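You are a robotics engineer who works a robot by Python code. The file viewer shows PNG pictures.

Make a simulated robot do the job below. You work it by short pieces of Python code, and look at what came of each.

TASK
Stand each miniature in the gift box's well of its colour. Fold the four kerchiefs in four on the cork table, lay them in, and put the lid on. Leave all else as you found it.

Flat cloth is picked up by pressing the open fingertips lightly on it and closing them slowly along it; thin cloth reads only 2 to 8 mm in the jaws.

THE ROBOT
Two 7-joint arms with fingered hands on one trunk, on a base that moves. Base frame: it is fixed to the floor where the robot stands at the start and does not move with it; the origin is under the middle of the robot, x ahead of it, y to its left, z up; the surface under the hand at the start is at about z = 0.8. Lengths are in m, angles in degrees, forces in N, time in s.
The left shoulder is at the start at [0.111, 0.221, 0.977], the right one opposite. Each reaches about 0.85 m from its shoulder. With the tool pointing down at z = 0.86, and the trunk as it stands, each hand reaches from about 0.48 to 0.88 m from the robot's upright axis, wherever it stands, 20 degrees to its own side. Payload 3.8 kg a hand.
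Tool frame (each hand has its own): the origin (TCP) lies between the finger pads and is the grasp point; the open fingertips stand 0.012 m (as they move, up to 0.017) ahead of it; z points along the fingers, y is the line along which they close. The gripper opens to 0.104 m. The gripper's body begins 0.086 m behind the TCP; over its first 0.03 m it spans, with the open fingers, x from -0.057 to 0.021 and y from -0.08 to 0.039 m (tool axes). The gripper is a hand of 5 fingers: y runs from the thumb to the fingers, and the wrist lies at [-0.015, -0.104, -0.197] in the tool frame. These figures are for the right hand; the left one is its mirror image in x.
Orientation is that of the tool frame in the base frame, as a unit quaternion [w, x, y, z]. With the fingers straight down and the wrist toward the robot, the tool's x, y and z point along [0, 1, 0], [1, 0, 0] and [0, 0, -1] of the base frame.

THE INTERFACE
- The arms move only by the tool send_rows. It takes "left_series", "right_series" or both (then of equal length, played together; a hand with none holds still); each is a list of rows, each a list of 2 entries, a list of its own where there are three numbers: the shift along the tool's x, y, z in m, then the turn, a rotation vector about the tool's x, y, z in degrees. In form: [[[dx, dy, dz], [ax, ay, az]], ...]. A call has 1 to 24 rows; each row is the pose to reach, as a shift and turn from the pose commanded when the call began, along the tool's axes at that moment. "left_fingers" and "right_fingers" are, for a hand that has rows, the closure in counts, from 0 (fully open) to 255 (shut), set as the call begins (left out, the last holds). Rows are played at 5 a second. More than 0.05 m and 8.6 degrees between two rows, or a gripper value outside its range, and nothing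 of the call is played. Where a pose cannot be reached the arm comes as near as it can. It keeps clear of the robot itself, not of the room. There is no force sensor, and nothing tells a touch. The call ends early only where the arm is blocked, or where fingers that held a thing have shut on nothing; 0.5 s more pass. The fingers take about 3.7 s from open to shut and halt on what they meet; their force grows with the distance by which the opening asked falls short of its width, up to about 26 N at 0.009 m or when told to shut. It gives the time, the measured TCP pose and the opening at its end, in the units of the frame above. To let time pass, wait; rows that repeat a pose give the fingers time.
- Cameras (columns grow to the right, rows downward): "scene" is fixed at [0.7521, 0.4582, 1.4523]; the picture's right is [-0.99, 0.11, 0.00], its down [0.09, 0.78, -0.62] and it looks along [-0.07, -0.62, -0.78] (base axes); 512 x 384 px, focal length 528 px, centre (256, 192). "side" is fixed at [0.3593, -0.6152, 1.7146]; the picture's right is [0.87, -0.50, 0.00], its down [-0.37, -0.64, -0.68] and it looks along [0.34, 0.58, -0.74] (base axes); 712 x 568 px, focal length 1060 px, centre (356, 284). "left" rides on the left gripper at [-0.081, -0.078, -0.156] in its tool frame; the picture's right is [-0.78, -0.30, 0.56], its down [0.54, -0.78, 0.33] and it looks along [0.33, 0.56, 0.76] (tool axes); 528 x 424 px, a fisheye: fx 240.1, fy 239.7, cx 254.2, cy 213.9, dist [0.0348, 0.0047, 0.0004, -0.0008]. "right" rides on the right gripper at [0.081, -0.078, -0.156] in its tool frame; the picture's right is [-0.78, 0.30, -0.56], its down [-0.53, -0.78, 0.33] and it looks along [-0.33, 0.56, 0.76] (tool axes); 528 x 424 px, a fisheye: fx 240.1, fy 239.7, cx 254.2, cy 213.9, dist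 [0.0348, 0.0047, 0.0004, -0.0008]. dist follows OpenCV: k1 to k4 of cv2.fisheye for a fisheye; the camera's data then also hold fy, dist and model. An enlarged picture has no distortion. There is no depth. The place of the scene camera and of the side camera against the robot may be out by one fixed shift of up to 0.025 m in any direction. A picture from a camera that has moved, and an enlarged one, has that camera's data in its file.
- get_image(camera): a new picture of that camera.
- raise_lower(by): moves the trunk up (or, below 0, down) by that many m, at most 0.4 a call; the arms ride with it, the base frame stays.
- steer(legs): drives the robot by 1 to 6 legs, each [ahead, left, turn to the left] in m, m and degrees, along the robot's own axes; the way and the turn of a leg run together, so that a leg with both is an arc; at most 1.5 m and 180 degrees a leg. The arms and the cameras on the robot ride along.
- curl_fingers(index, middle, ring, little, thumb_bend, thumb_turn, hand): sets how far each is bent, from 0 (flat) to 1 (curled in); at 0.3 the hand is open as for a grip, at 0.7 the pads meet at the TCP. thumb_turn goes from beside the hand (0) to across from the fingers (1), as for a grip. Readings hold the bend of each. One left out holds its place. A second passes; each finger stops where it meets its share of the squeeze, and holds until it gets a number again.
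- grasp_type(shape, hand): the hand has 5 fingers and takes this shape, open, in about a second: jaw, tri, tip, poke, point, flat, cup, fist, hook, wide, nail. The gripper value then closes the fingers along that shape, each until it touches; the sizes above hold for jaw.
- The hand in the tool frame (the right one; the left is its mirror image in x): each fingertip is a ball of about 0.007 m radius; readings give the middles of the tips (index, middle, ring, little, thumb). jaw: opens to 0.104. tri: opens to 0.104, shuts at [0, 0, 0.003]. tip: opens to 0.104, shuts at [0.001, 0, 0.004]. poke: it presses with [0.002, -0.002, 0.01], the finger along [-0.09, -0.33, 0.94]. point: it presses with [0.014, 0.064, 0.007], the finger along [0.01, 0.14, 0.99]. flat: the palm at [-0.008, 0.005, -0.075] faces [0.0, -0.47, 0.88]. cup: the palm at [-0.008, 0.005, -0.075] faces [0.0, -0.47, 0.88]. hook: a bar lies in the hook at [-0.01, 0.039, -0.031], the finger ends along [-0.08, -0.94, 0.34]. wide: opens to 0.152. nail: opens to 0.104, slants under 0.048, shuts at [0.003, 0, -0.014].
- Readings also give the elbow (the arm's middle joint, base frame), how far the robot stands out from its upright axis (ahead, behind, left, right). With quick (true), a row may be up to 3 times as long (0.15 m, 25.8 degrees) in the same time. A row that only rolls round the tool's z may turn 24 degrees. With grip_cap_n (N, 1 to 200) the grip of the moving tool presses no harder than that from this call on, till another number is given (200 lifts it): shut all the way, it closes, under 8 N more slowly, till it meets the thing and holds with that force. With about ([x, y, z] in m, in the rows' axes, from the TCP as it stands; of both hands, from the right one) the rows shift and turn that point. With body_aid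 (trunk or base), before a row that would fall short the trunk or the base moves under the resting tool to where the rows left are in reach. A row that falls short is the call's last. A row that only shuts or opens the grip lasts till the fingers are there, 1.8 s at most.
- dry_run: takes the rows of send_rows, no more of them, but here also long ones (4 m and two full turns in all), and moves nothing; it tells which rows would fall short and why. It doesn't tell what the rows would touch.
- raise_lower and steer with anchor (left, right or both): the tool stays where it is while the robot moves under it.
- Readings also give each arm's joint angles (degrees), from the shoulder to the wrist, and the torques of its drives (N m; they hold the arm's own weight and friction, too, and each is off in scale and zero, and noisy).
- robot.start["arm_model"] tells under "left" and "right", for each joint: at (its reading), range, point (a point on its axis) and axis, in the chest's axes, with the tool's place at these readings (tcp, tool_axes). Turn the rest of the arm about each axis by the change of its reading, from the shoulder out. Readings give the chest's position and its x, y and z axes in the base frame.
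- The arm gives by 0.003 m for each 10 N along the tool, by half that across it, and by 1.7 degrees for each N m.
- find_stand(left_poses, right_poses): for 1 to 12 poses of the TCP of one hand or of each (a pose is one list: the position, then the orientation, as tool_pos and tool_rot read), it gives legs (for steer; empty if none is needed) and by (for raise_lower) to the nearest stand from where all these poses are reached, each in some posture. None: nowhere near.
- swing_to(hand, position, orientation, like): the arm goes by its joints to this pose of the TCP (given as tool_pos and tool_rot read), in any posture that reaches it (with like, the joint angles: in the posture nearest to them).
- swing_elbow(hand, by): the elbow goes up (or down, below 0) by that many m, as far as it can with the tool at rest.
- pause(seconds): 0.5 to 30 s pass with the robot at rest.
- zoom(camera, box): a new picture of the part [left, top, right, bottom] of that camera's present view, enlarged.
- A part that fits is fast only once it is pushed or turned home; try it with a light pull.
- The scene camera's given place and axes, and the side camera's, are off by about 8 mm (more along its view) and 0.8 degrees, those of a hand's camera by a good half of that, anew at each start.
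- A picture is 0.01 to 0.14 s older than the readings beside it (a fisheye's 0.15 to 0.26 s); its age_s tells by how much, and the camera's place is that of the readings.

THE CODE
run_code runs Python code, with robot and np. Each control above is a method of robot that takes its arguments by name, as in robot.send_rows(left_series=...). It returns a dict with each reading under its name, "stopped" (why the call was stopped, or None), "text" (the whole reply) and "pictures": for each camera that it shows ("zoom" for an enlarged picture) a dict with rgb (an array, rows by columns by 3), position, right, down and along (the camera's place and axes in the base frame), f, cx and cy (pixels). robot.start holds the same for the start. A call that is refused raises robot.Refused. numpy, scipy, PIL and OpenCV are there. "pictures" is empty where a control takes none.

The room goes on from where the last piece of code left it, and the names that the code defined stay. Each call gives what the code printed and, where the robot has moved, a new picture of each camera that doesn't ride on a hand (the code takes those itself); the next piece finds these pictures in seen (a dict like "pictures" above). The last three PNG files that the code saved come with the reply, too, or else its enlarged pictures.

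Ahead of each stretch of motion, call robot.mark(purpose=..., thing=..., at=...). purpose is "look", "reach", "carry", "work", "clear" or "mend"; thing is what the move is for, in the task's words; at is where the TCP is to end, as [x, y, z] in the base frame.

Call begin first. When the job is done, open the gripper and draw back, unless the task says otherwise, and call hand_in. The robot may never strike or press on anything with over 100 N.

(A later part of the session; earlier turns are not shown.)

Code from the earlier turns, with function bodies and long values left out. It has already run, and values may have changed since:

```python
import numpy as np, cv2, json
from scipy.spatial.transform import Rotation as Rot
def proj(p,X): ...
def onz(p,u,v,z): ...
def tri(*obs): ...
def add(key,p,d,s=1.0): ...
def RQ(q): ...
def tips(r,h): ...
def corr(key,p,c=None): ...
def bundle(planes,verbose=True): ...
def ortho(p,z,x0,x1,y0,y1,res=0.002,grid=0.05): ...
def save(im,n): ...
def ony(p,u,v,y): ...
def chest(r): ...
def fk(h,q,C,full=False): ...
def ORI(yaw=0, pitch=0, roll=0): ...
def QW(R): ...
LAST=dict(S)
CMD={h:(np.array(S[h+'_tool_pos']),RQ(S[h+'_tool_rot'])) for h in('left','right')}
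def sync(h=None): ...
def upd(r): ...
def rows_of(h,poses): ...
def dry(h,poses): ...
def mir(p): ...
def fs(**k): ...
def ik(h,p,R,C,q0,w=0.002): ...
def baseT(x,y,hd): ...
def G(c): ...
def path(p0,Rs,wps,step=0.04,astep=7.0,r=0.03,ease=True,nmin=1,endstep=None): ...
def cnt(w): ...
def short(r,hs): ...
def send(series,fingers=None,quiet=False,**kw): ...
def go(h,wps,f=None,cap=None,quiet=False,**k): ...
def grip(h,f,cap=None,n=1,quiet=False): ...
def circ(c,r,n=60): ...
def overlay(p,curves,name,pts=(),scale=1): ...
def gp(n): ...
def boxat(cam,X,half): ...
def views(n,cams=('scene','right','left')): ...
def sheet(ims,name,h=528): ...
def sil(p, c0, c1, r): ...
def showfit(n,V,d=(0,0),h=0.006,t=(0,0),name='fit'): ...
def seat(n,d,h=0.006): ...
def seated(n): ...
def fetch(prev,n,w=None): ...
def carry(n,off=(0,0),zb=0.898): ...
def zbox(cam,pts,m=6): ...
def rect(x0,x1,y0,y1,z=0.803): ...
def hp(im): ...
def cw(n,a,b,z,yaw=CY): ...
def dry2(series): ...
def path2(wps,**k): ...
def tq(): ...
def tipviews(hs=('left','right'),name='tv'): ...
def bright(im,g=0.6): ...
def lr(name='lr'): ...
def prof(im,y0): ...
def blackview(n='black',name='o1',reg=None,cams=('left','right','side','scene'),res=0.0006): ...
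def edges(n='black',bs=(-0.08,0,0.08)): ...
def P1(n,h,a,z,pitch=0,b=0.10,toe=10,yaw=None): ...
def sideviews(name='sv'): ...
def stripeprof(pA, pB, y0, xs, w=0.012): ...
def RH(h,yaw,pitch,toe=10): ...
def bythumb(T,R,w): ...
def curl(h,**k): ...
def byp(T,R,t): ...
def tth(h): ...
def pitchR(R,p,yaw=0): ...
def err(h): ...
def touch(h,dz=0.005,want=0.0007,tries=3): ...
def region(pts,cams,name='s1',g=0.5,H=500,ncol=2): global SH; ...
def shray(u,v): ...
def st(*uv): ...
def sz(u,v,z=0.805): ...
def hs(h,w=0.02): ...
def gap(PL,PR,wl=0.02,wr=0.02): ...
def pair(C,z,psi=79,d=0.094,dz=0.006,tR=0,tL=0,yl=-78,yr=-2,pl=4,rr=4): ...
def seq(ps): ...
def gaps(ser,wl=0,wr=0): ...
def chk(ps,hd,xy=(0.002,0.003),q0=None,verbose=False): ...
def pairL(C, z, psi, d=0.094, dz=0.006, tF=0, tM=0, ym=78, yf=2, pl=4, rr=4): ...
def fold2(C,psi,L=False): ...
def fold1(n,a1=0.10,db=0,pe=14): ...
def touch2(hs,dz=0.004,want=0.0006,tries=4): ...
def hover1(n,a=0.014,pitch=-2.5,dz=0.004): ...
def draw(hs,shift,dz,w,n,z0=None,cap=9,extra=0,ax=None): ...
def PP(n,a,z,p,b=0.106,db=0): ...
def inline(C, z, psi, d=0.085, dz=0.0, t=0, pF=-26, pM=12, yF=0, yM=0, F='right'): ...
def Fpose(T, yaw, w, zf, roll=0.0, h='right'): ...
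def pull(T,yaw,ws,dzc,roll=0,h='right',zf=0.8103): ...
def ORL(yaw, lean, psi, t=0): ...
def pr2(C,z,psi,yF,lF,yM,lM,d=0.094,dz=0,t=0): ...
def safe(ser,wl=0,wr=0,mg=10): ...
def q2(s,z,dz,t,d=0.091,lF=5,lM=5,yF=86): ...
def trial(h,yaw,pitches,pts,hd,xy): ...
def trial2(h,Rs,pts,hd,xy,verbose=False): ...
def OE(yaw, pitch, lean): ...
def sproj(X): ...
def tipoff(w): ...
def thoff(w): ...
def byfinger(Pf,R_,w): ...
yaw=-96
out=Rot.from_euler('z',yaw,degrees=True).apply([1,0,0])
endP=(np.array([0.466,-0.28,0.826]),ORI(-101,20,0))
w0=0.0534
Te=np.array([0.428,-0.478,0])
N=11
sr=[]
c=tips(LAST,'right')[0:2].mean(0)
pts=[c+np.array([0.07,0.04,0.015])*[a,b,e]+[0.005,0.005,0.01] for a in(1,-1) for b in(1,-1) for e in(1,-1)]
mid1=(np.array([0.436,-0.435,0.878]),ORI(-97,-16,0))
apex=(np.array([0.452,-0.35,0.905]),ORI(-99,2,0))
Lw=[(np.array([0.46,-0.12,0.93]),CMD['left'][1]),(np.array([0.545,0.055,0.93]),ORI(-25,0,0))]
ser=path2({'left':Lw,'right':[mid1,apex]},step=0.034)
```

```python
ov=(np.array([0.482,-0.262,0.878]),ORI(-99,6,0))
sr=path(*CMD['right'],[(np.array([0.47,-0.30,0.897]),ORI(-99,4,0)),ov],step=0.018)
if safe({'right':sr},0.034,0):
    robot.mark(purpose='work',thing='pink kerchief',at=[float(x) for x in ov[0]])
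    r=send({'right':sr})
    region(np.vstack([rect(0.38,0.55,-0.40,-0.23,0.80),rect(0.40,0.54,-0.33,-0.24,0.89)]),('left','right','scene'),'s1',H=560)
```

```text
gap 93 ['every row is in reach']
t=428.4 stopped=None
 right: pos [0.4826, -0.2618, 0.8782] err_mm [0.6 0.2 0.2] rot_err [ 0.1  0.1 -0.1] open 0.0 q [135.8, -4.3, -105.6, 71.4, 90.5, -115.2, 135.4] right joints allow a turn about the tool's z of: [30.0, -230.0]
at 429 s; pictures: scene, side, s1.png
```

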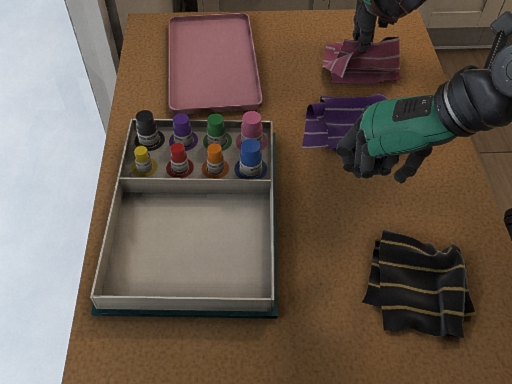

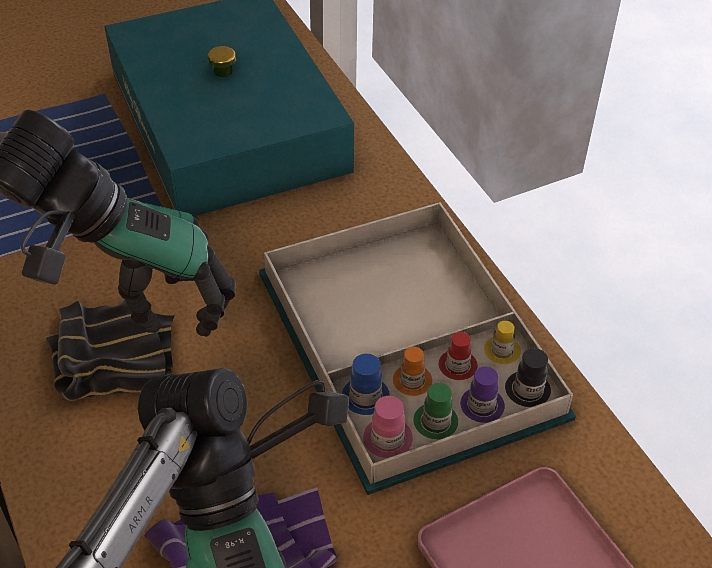

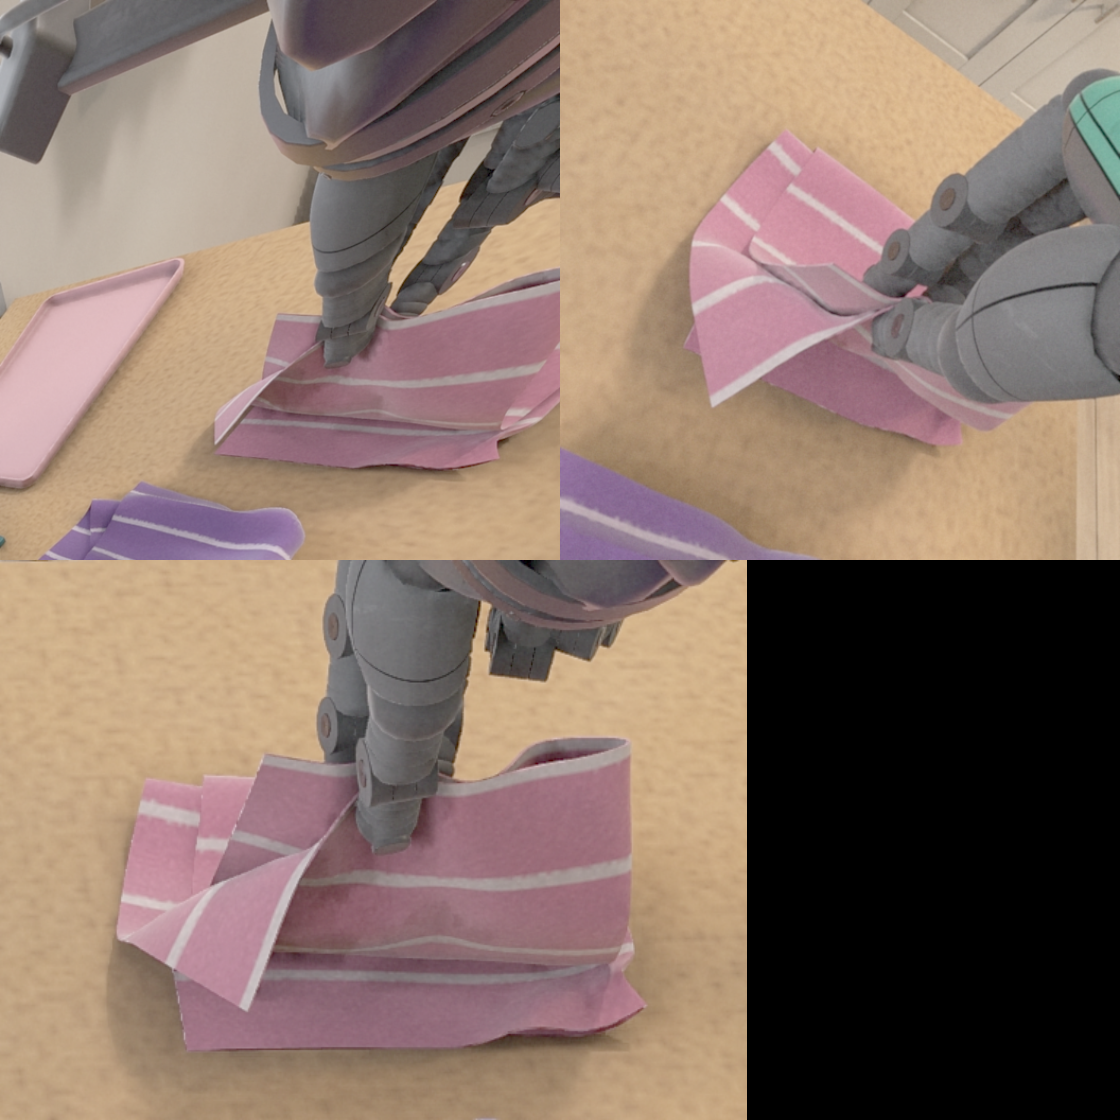

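```python
print('fold far end',st((783,131),(145,780)))
print('fold outer layer',st((815,149),(205,776)))
print('top corner',st((216,444),(713,406),(247,1010)))
print('left far',st((215,456),(685,347),(187,1050)))
print('s6 far',st((692,245),(120,901)),' s7 far',st((696,308),(172,967)))
print('lower corner',st((276,314),(833,263),(265,755)))
blackview('pink','o1',reg=(0.33,0.60,-0.45,-0.20),cams=('right','scene'))
```

```text
fold far end (array([ 0.5181, -0.3581,  0.8113]), [np.float64(1.0), np.float64(1.0)])
fold outer layer (array([ 0.5018, -0.3555,  0.8135]), [np.float64(0.8), np.float64(0.8)])
top corner (array([ 0.5203, -0.2282,  0.8364]), [np.float64(2.3), np.float64(2.6), np.float64(0.4)])
left far (array([ 0.5266, -0.2529,  0.8016]), [np.float64(3.2), np.float64(3.1), np.float64(0.7)])
s6 far (array([ 0.542 , -0.2784,  0.833 ]), [np.float64(1.8), np.float64(1.8)])  s7 far (array([ 0.5309, -0.2617,  0.8237]), [np.float64(1.0), np.float64(1.0)])
lower corner (array([ 0.5181, -0.2558,  0.8944]), [np.float64(2.4), np.float64(2.8), np.float64(0.7)])
at 429 s; pictures: o1.png
```

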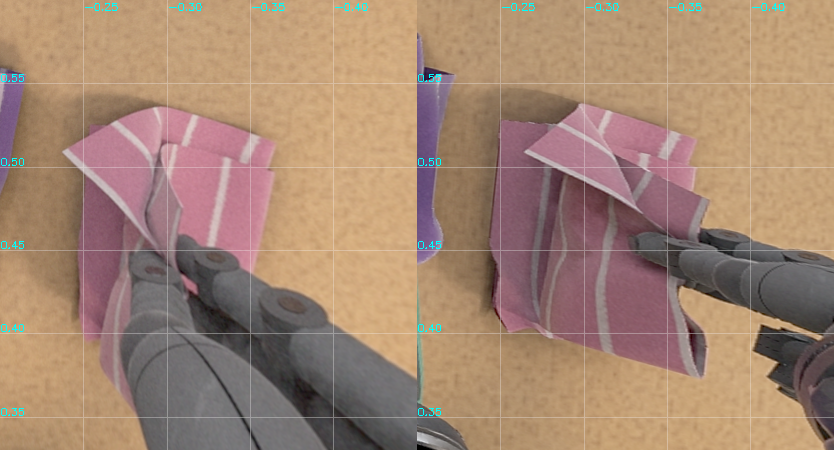

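```python
w=[(np.array([0.466,-0.318,0.892]),ORI(-99,10,0)),(np.array([0.469,-0.296,0.856]),ORI(-100,17,0)),(np.array([0.472,-0.280,0.832]),ORI(-101,21,0))]
sr=path(*CMD['right'],w,step=0.016,r=0.012)
if safe({'right':sr},0.034,0):
    robot.mark(purpose='work',thing='pink kerchief',at=[float(x) for x in w[-1][0]])
    r=send({'right':sr})
    region(np.vstack([rect(0.38,0.55,-0.40,-0.23,0.80),rect(0.40,0.54,-0.33,-0.24,0.85)]),('left','right','scene'),'s1',H=560)
    blackview('pink','o1',reg=(0.33,0.60,-0.45,-0.20),cams=('right','scene'))
```

```text
gap 98 ['every row is in reach']
t=431.1 stopped=None
 right: pos [0.4729, -0.2797, 0.833] err_mm [0.9 0.3 1. ] rot_err [ 0.2  0.  -0.2] open 0.0 q [135.1, -12.5, -119.4, 70.5, 90.9, -115.2, 140.1] right joints allow a turn about the tool's z of: [20.0, -240.0]
at 433 s; pictures: scene, side, s1.png, o1.png
```

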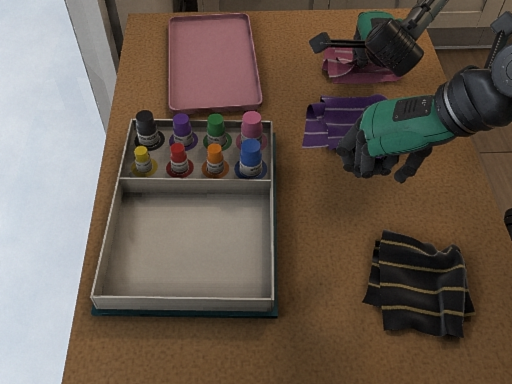

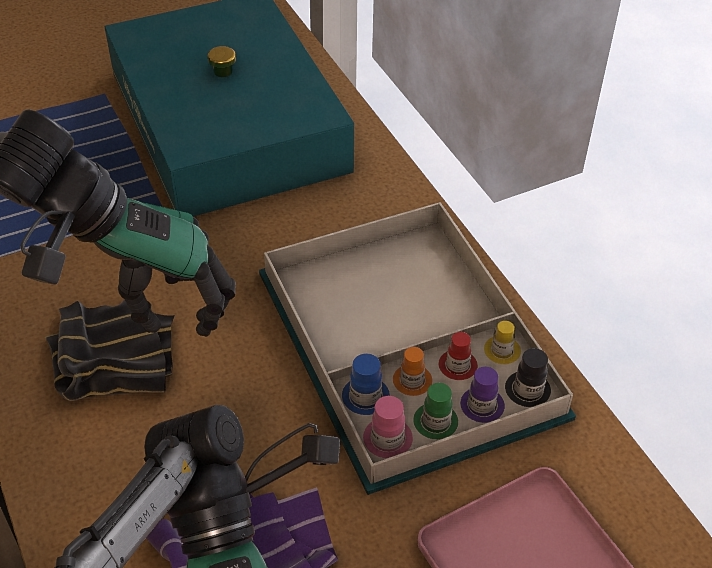

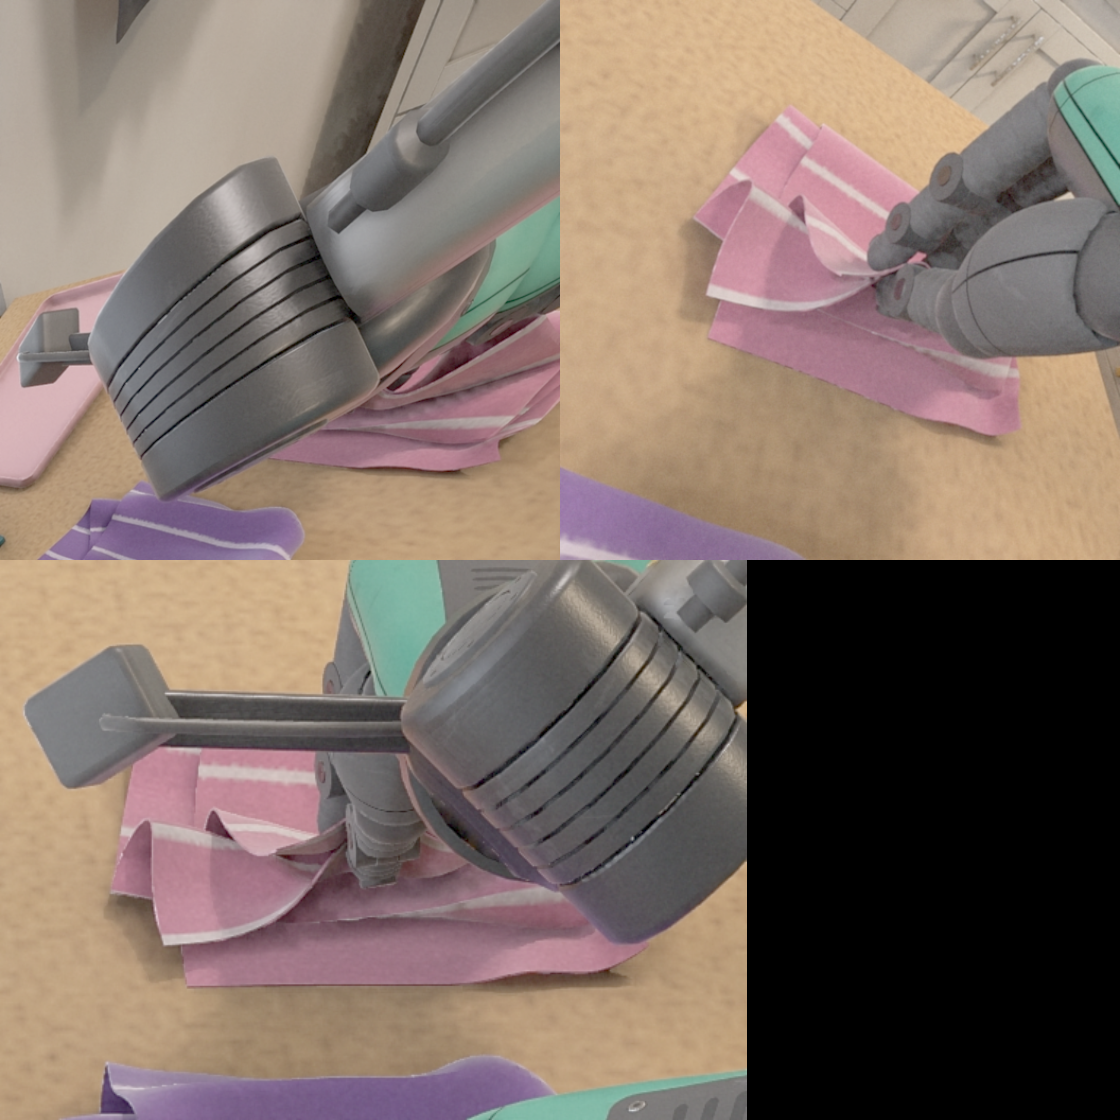

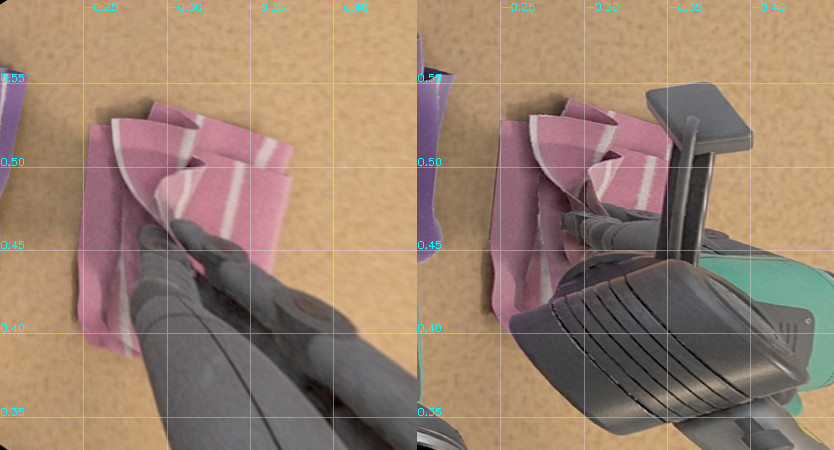

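```python
w=[(np.array([0.470,-0.257,0.829]),ORI(-101,22,0))]
sr=path(*CMD['right'],w,step=0.008)
if safe({'right':sr},0.034,0):
    robot.mark(purpose='work',thing='pink kerchief',at=[float(x) for x in w[-1][0]])
    r=send({'right':sr})
    region(np.vstack([rect(0.38,0.55,-0.40,-0.23,0.80),rect(0.40,0.54,-0.33,-0.24,0.85)]),('right','scene'),'s1',H=560)
    blackview('pink','o1',reg=(0.33,0.60,-0.45,-0.20),cams=('right','scene'))
```

```text
gap 90 ['every row is in reach']
t=434.3 stopped=None
 right: pos [0.4708, -0.2566, 0.8298] err_mm [0.8 0.4 0.8] rot_err [ 0.2 -0.1 -0.3] open 0.0 q [136.7, -17.1, -121.2, 68.7, 95.0, -115.1, 141.4] right joints allow a turn about the tool's z of: [10.0, -240.0]
at 434 s; pictures: scene, side, s1.png, o1.png
```

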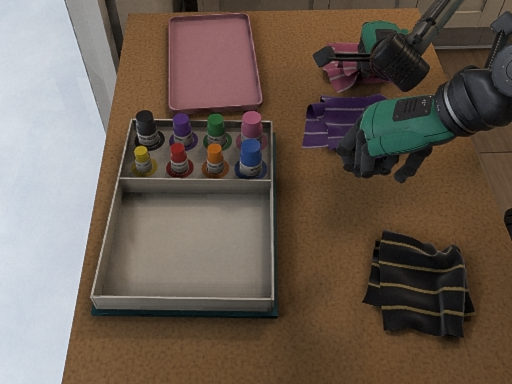

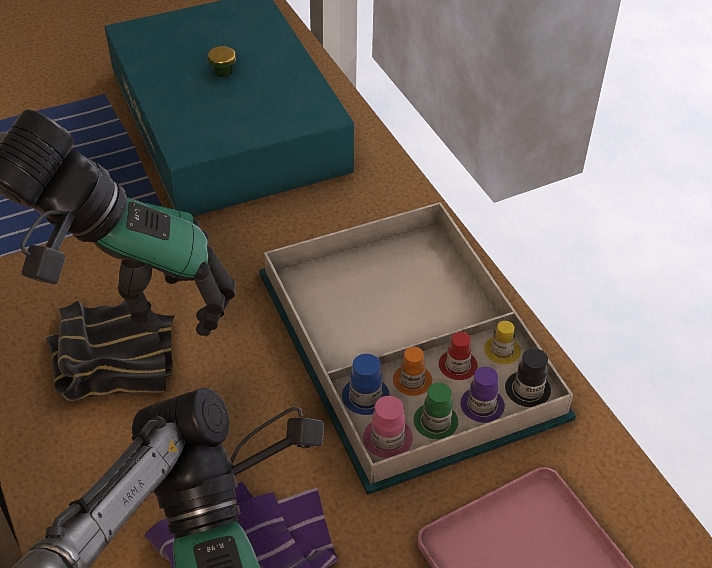

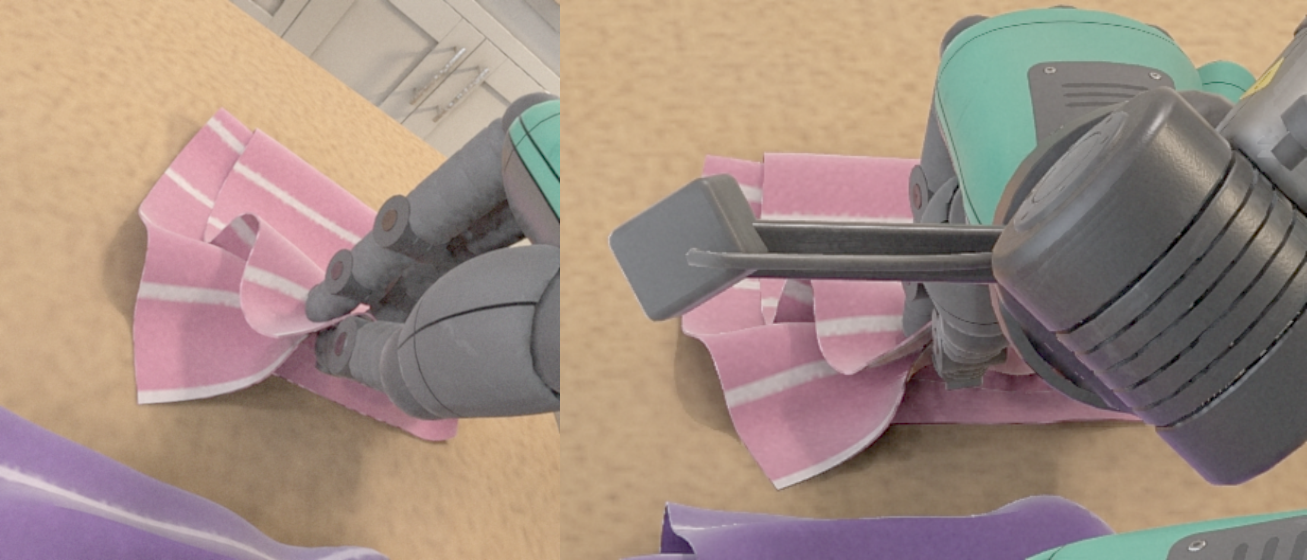

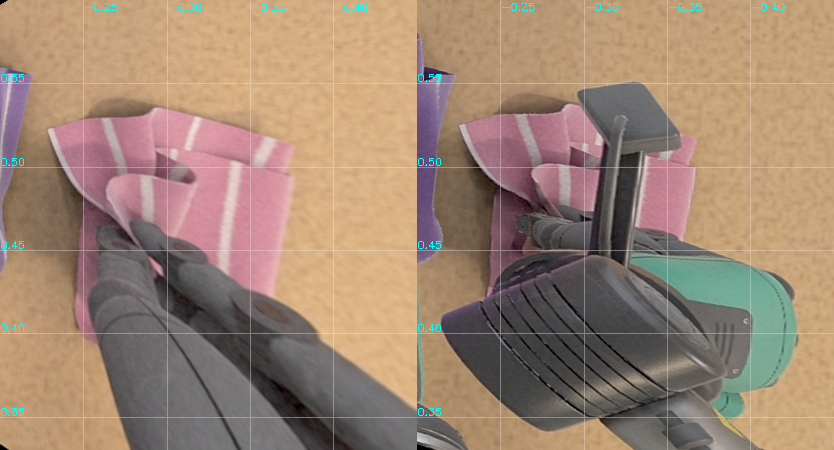

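```python
p0,R_=CMD['right']
sr=[(p0+[0,0.001,0.001],R_),(p0+[0,0.002,0.002],R_),(p0+[0,0.004,0.004],R_),(p0+[0,0.006,0.008],R_)]+path(p0+[0,0.006,0.008],R_,[(p0+[0,0.004,0.035],ORI(-99,15,0)),(np.array([0.475,-0.30,0.905]),ORI(-80,0,0))],step=0.025)
if safe({'right':sr},0.034,0.034):
    robot.mark(purpose='clear',thing='pink kerchief',at=[0.475,-0.30,0.905])
    r=send({'right':sr},{'right':cnt(0.034)})
    region(np.vstack([rect(0.38,0.55,-0.40,-0.21,0.80),rect(0.40,0.54,-0.33,-0.24,0.83)]),('left','right','scene'),'s1',H=560)
    blackview('pink','o1',reg=(0.33,0.60,-0.45,-0.18),cams=('right','scene'))
```

```text
gap 74 ['every row is in reach']
t=437.0 stopped=None
 right: pos [0.4755, -0.2998, 0.9054] err_mm [0.5 0.2 0.4] rot_err [-0.1 -0.1 -0.2] open 0.0347 q [142.8, 10.2, -107.0, 86.3, 90.1, -101.6, 118.9] right joints allow a turn about the tool's z of: [60.0, -200.0]
at 437 s; pictures: scene, side, s1.png, o1.png
```

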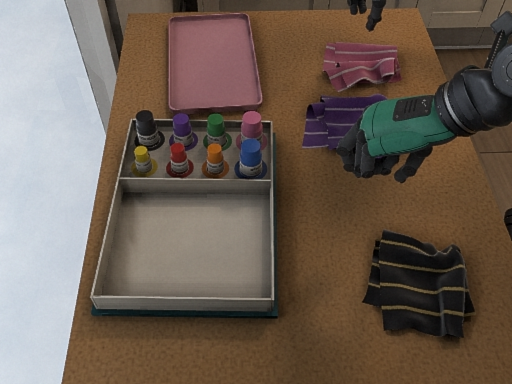

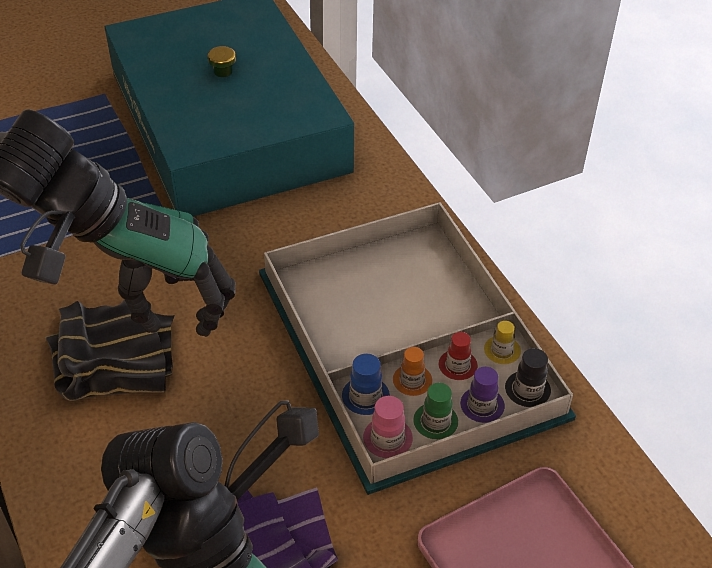

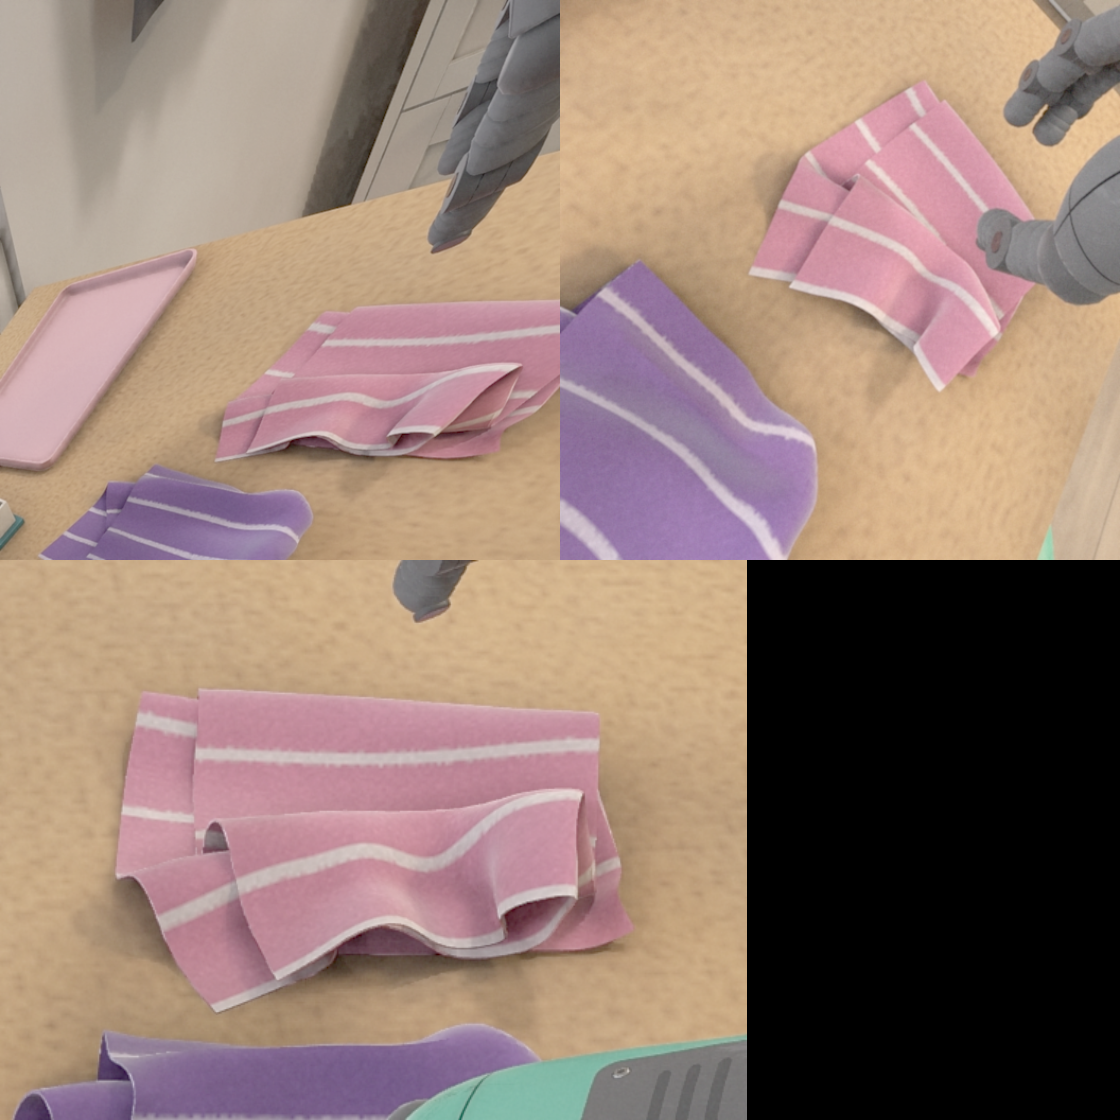

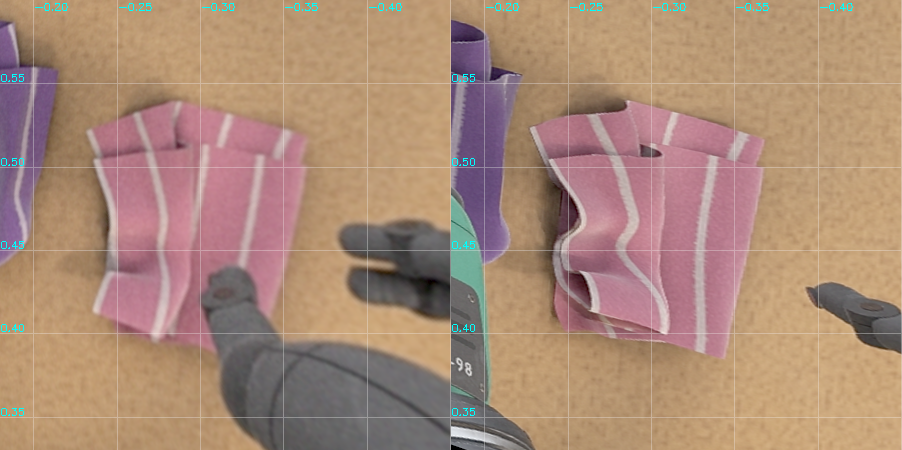

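```python
yaw=-99;R_=ORI(yaw,0,0);out=Rot.from_euler('z',yaw,degrees=True).apply([1,0,0])
Th=np.array([0.445,-0.2505,0.8122]);w1=0.048
def bythumb(Pt,R_,w): return (np.array(Pt,float)-R_.apply(thoff(w)),R_)
R_=ORI(yaw,2.4,0)
P=bythumb(Th,R_,w1);print(P[0],P[0]+R_.apply(tipoff(w1)))
sr=path(*CMD['right'],[(P[0]+[0,0,0.04],R_),P],step=0.02,r=0.015)
if safe({'right':sr},0.034,w1):
    robot.mark(purpose='work',thing='pink kerchief',at=[float(x) for x in P[0]])
    r=send({'right':sr},{'right':cnt(w1)})
    print(np.round(tips(LAST,'right')[[0,1,4]],4))
    region(np.vstack([rect(0.38,0.55,-0.40,-0.21,0.80),rect(0.40,0.54,-0.33,-0.24,0.83)]),('right','scene'),'s1',H=560)
```

```text
[ 0.44  -0.282  0.816] [ 0.4351 -0.3127  0.8133]
gap 119 ['every row is in reach']
t=438.8 stopped=None
 right: pos [0.4409, -0.2819, 0.8174] err_mm [0.9 0.1 1.4] rot_err [-0.  -0.2  0.2] open 0.0476 q [136.2, 5.2, -111.9, 89.3, 94.2, -105.3, 145.1] right joints allow a turn about the tool's z of: [40.0, -290.0]
[[ 0.4432 -0.314   0.8147]
 [ 0.4283 -0.3118  0.8139]
 [ 0.4456 -0.25    0.8135]]
at 439 s; pictures: scene, side, s1.png
```

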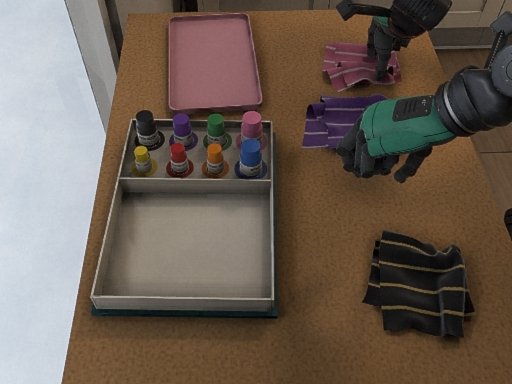

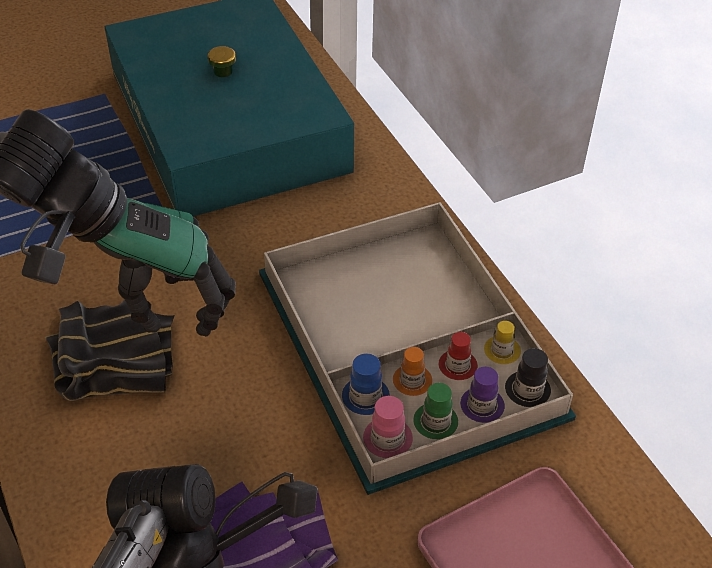

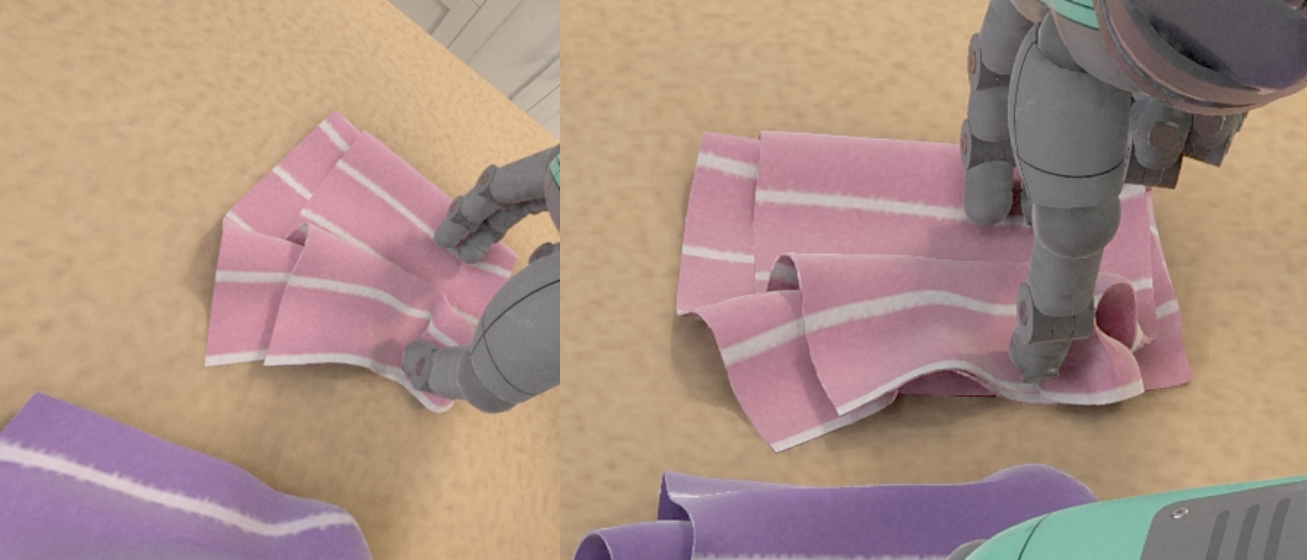

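```python
w2=0.083;N=7
sr=[bythumb(Th+[0,0,0.0005],ORI(yaw,2.4-0.8*k/N,0),w1+(w2-w1)*k/N) for k in range(1,N+1)]
robot.mark(purpose='work',thing='pink kerchief',at=[float(x) for x in sr[-1][0]])
r=send({'right':sr},{'right':cnt(w2)})
print(np.round(tips(LAST,'right')[[0,1,4]],4))
region(np.vstack([rect(0.38,0.55,-0.40,-0.21,0.80),rect(0.40,0.54,-0.33,-0.24,0.83)]),('right','scene'),'s1',H=560)
blackview('pink','o1',reg=(0.33,0.60,-0.45,-0.18),cams=('right','scene'))
```

```text
t=440.6 stopped=None
 right: pos [0.4379, -0.2996, 0.8169] err_mm [ 0.6 -0.3  0.3] rot_err [-0.4 -0.1  0.2] open 0.069 q [136.3, 8.3, -112.3, 91.0, 93.2, -104.6, 143.9] right joints allow a turn about the tool's z of: [60.0, -290.0]
[[ 0.4394 -0.3398  0.8144]
 [ 0.4222 -0.3367  0.8138]
 [ 0.4449 -0.2588  0.8131]]
at 441 s; pictures: scene, side, s1.png, o1.png
```

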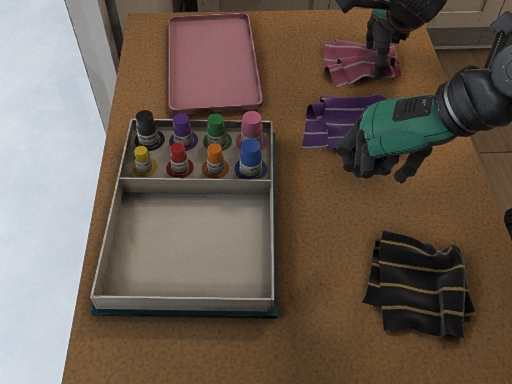

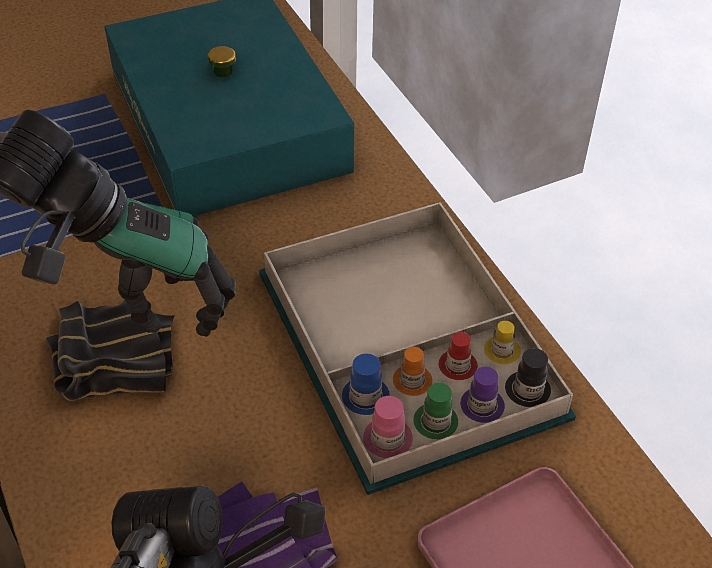

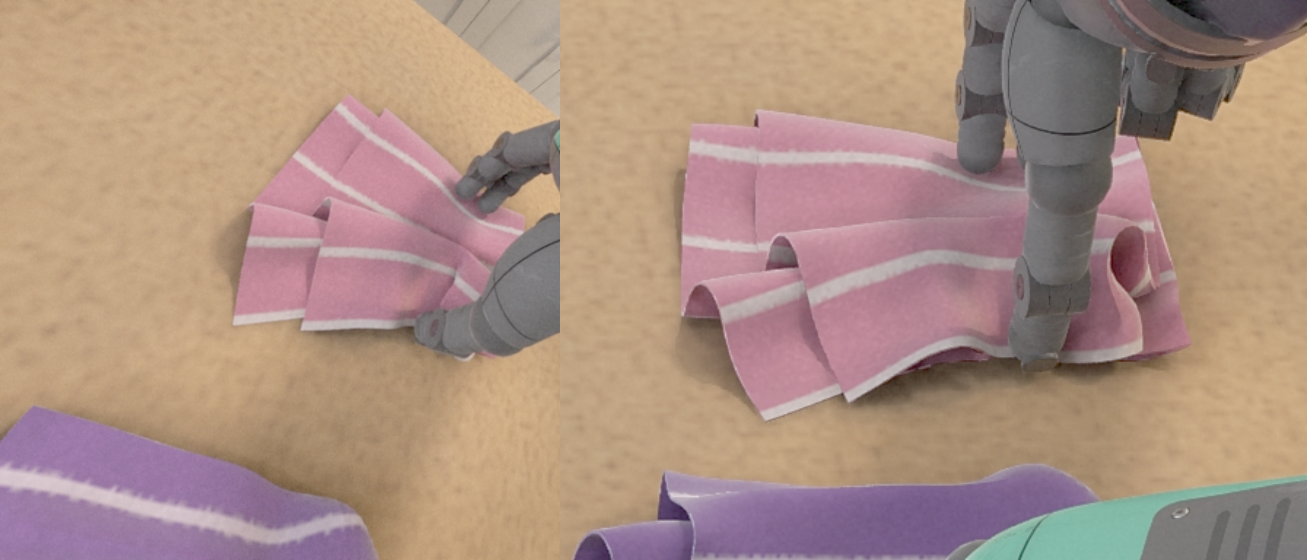

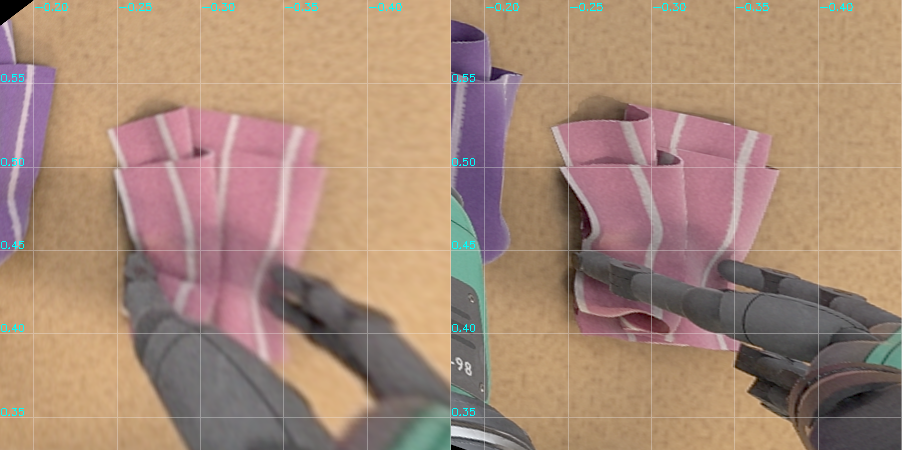

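```python
w3=0.069;R_=ORI(yaw,-12,0)
p0=CMD['right'][0]
A=byfinger([0.452,-0.277,0.842],R_,w3);B=byfinger([0.452,-0.275,0.8138],R_,w3);C_=byfinger([0.456,-0.247,0.8125],R_,w3)
s1_=path(*CMD['right'],[(p0+[0,0,0.028],ORI(yaw,-3,0)),A,B],step=0.02,r=0.012)
s2_=path(*B,[C_],step=0.005,ease=False)
if safe({'right':s1_+s2_},0.034,w3):
    robot.mark(purpose='work',thing='pink kerchief',at=[float(x) for x in C_[0]])
    r=send({'right':s1_+s2_},{'right':cnt(w3)})
    print(np.round(tips(LAST,'right')[[0,1,4]],4))
    region(np.vstack([rect(0.38,0.55,-0.40,-0.21,0.80),rect(0.40,0.54,-0.33,-0.24,0.83)]),('right','scene'),'s1',H=560)
    blackview('pink','o1',reg=(0.33,0.60,-0.45,-0.18),cams=('right','scene'))
```

```text
gap 100 ['every row is in reach']
t=444.1 stopped=None
 right: pos [0.4628, -0.2071, 0.8254] err_mm [0.6 0.6 0.4] rot_err [-0.  -0.2 -0. ] open 0.0694 q [133.8, 1.7, -105.0, 82.9, 100.8, -100.4, 145.7] right joints allow a turn about the tool's z of: [60.0, -290.0]
[[ 0.4651 -0.247   0.8129]
 [ 0.4467 -0.2459  0.8133]
 [ 0.4698 -0.1666  0.8317]]
at 444 s; pictures: scene, side, s1.png, o1.png
```

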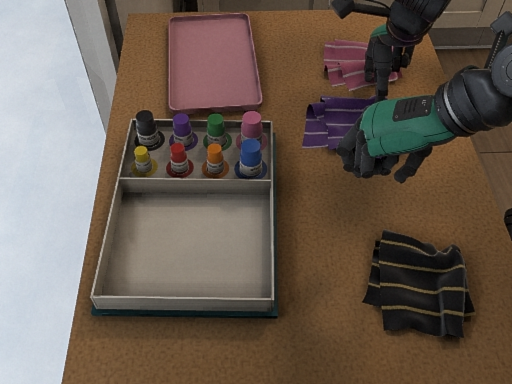

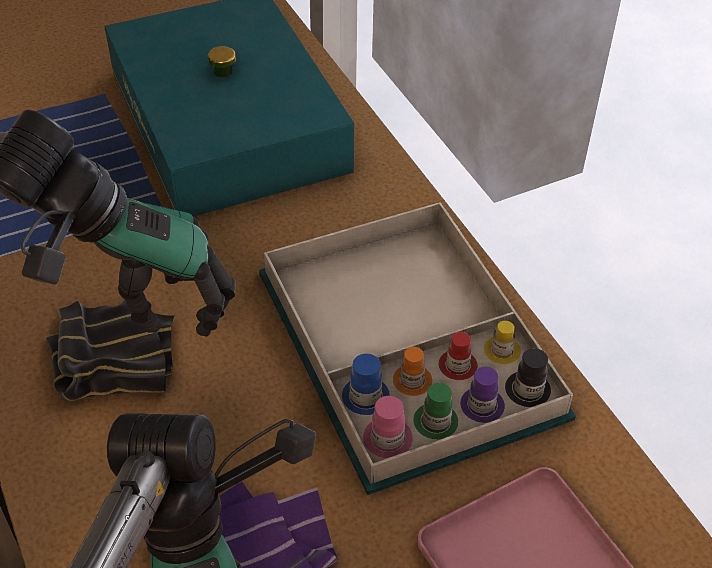

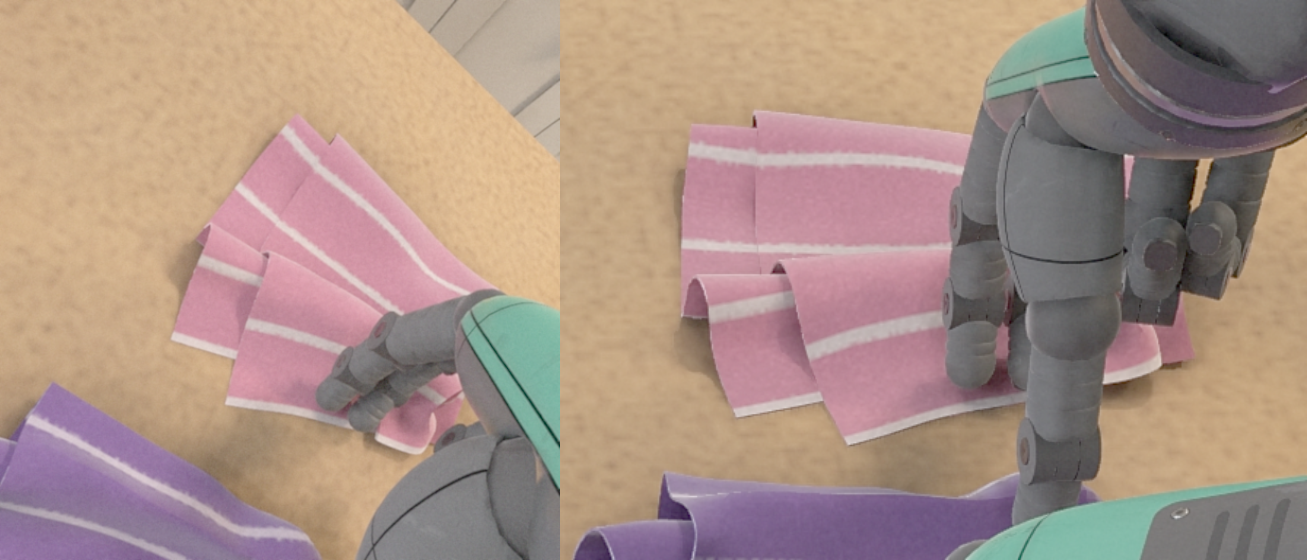

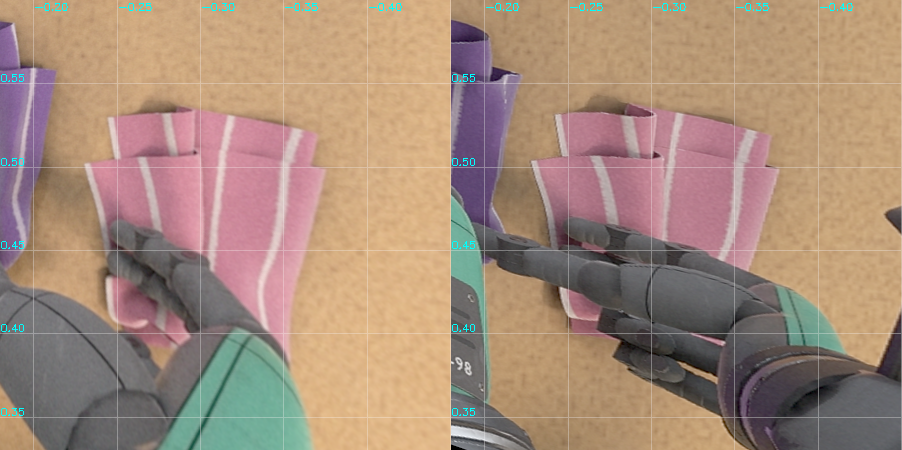

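```python
yaw=-100;w1=0.038;R_=ORI(yaw,0.4,0)
P=byfinger([0.440,-0.3675,0.8122],R_,w1);print(P[0],P[0]+R_.apply(thoff(w1)))
p0=CMD['right'][0]
sr=path(*CMD['right'],[(p0+[0,0,0.03],ORI(yaw,-9,0)),(P[0]+[0,0,0.04],R_),P],step=0.03,r=0.015)
if safe({'right':sr},0.034,0.06):
    robot.mark(purpose='reach',thing='pink kerchief',at=[float(x) for x in P[0]])
    r=send({'right':sr[:2]},quiet=True) if False else None
    r=send({'right':sr},{'right':cnt(w1)})
    print(np.round(tips(LAST,'right')[[0,1,4]],4))
    region(np.vstack([rect(0.38,0.55,-0.40,-0.21,0.80),rect(0.40,0.54,-0.33,-0.24,0.83)]),('left','right','scene'),'s1',H=560)
    blackview('pink','o1',reg=(0.33,0.72,-0.48,-0.15),cams=('right','scene'),res=0.0007)
```

```text
[ 0.4445 -0.3419  0.816 ] [ 0.4492 -0.3153  0.8133]
gap 90 ['every row is in reach']
t=446.1 stopped=None
 right: pos [0.4448, -0.342, 0.8166] err_mm [ 0.3 -0.1  0.6] rot_err [-0.2 -0.   0. ] open 0.0367 q [135.5, 13.0, -113.8, 89.5, 90.8, -102.7, 139.2] right joints allow a turn about the tool's z of: [60.0, -280.0]
[[ 0.4485 -0.3693  0.8124]
 [ 0.4308 -0.3661  0.8125]
 [ 0.4496 -0.3151  0.813 ]]
at 446 s; pictures: scene, side, s1.png, o1.png
```

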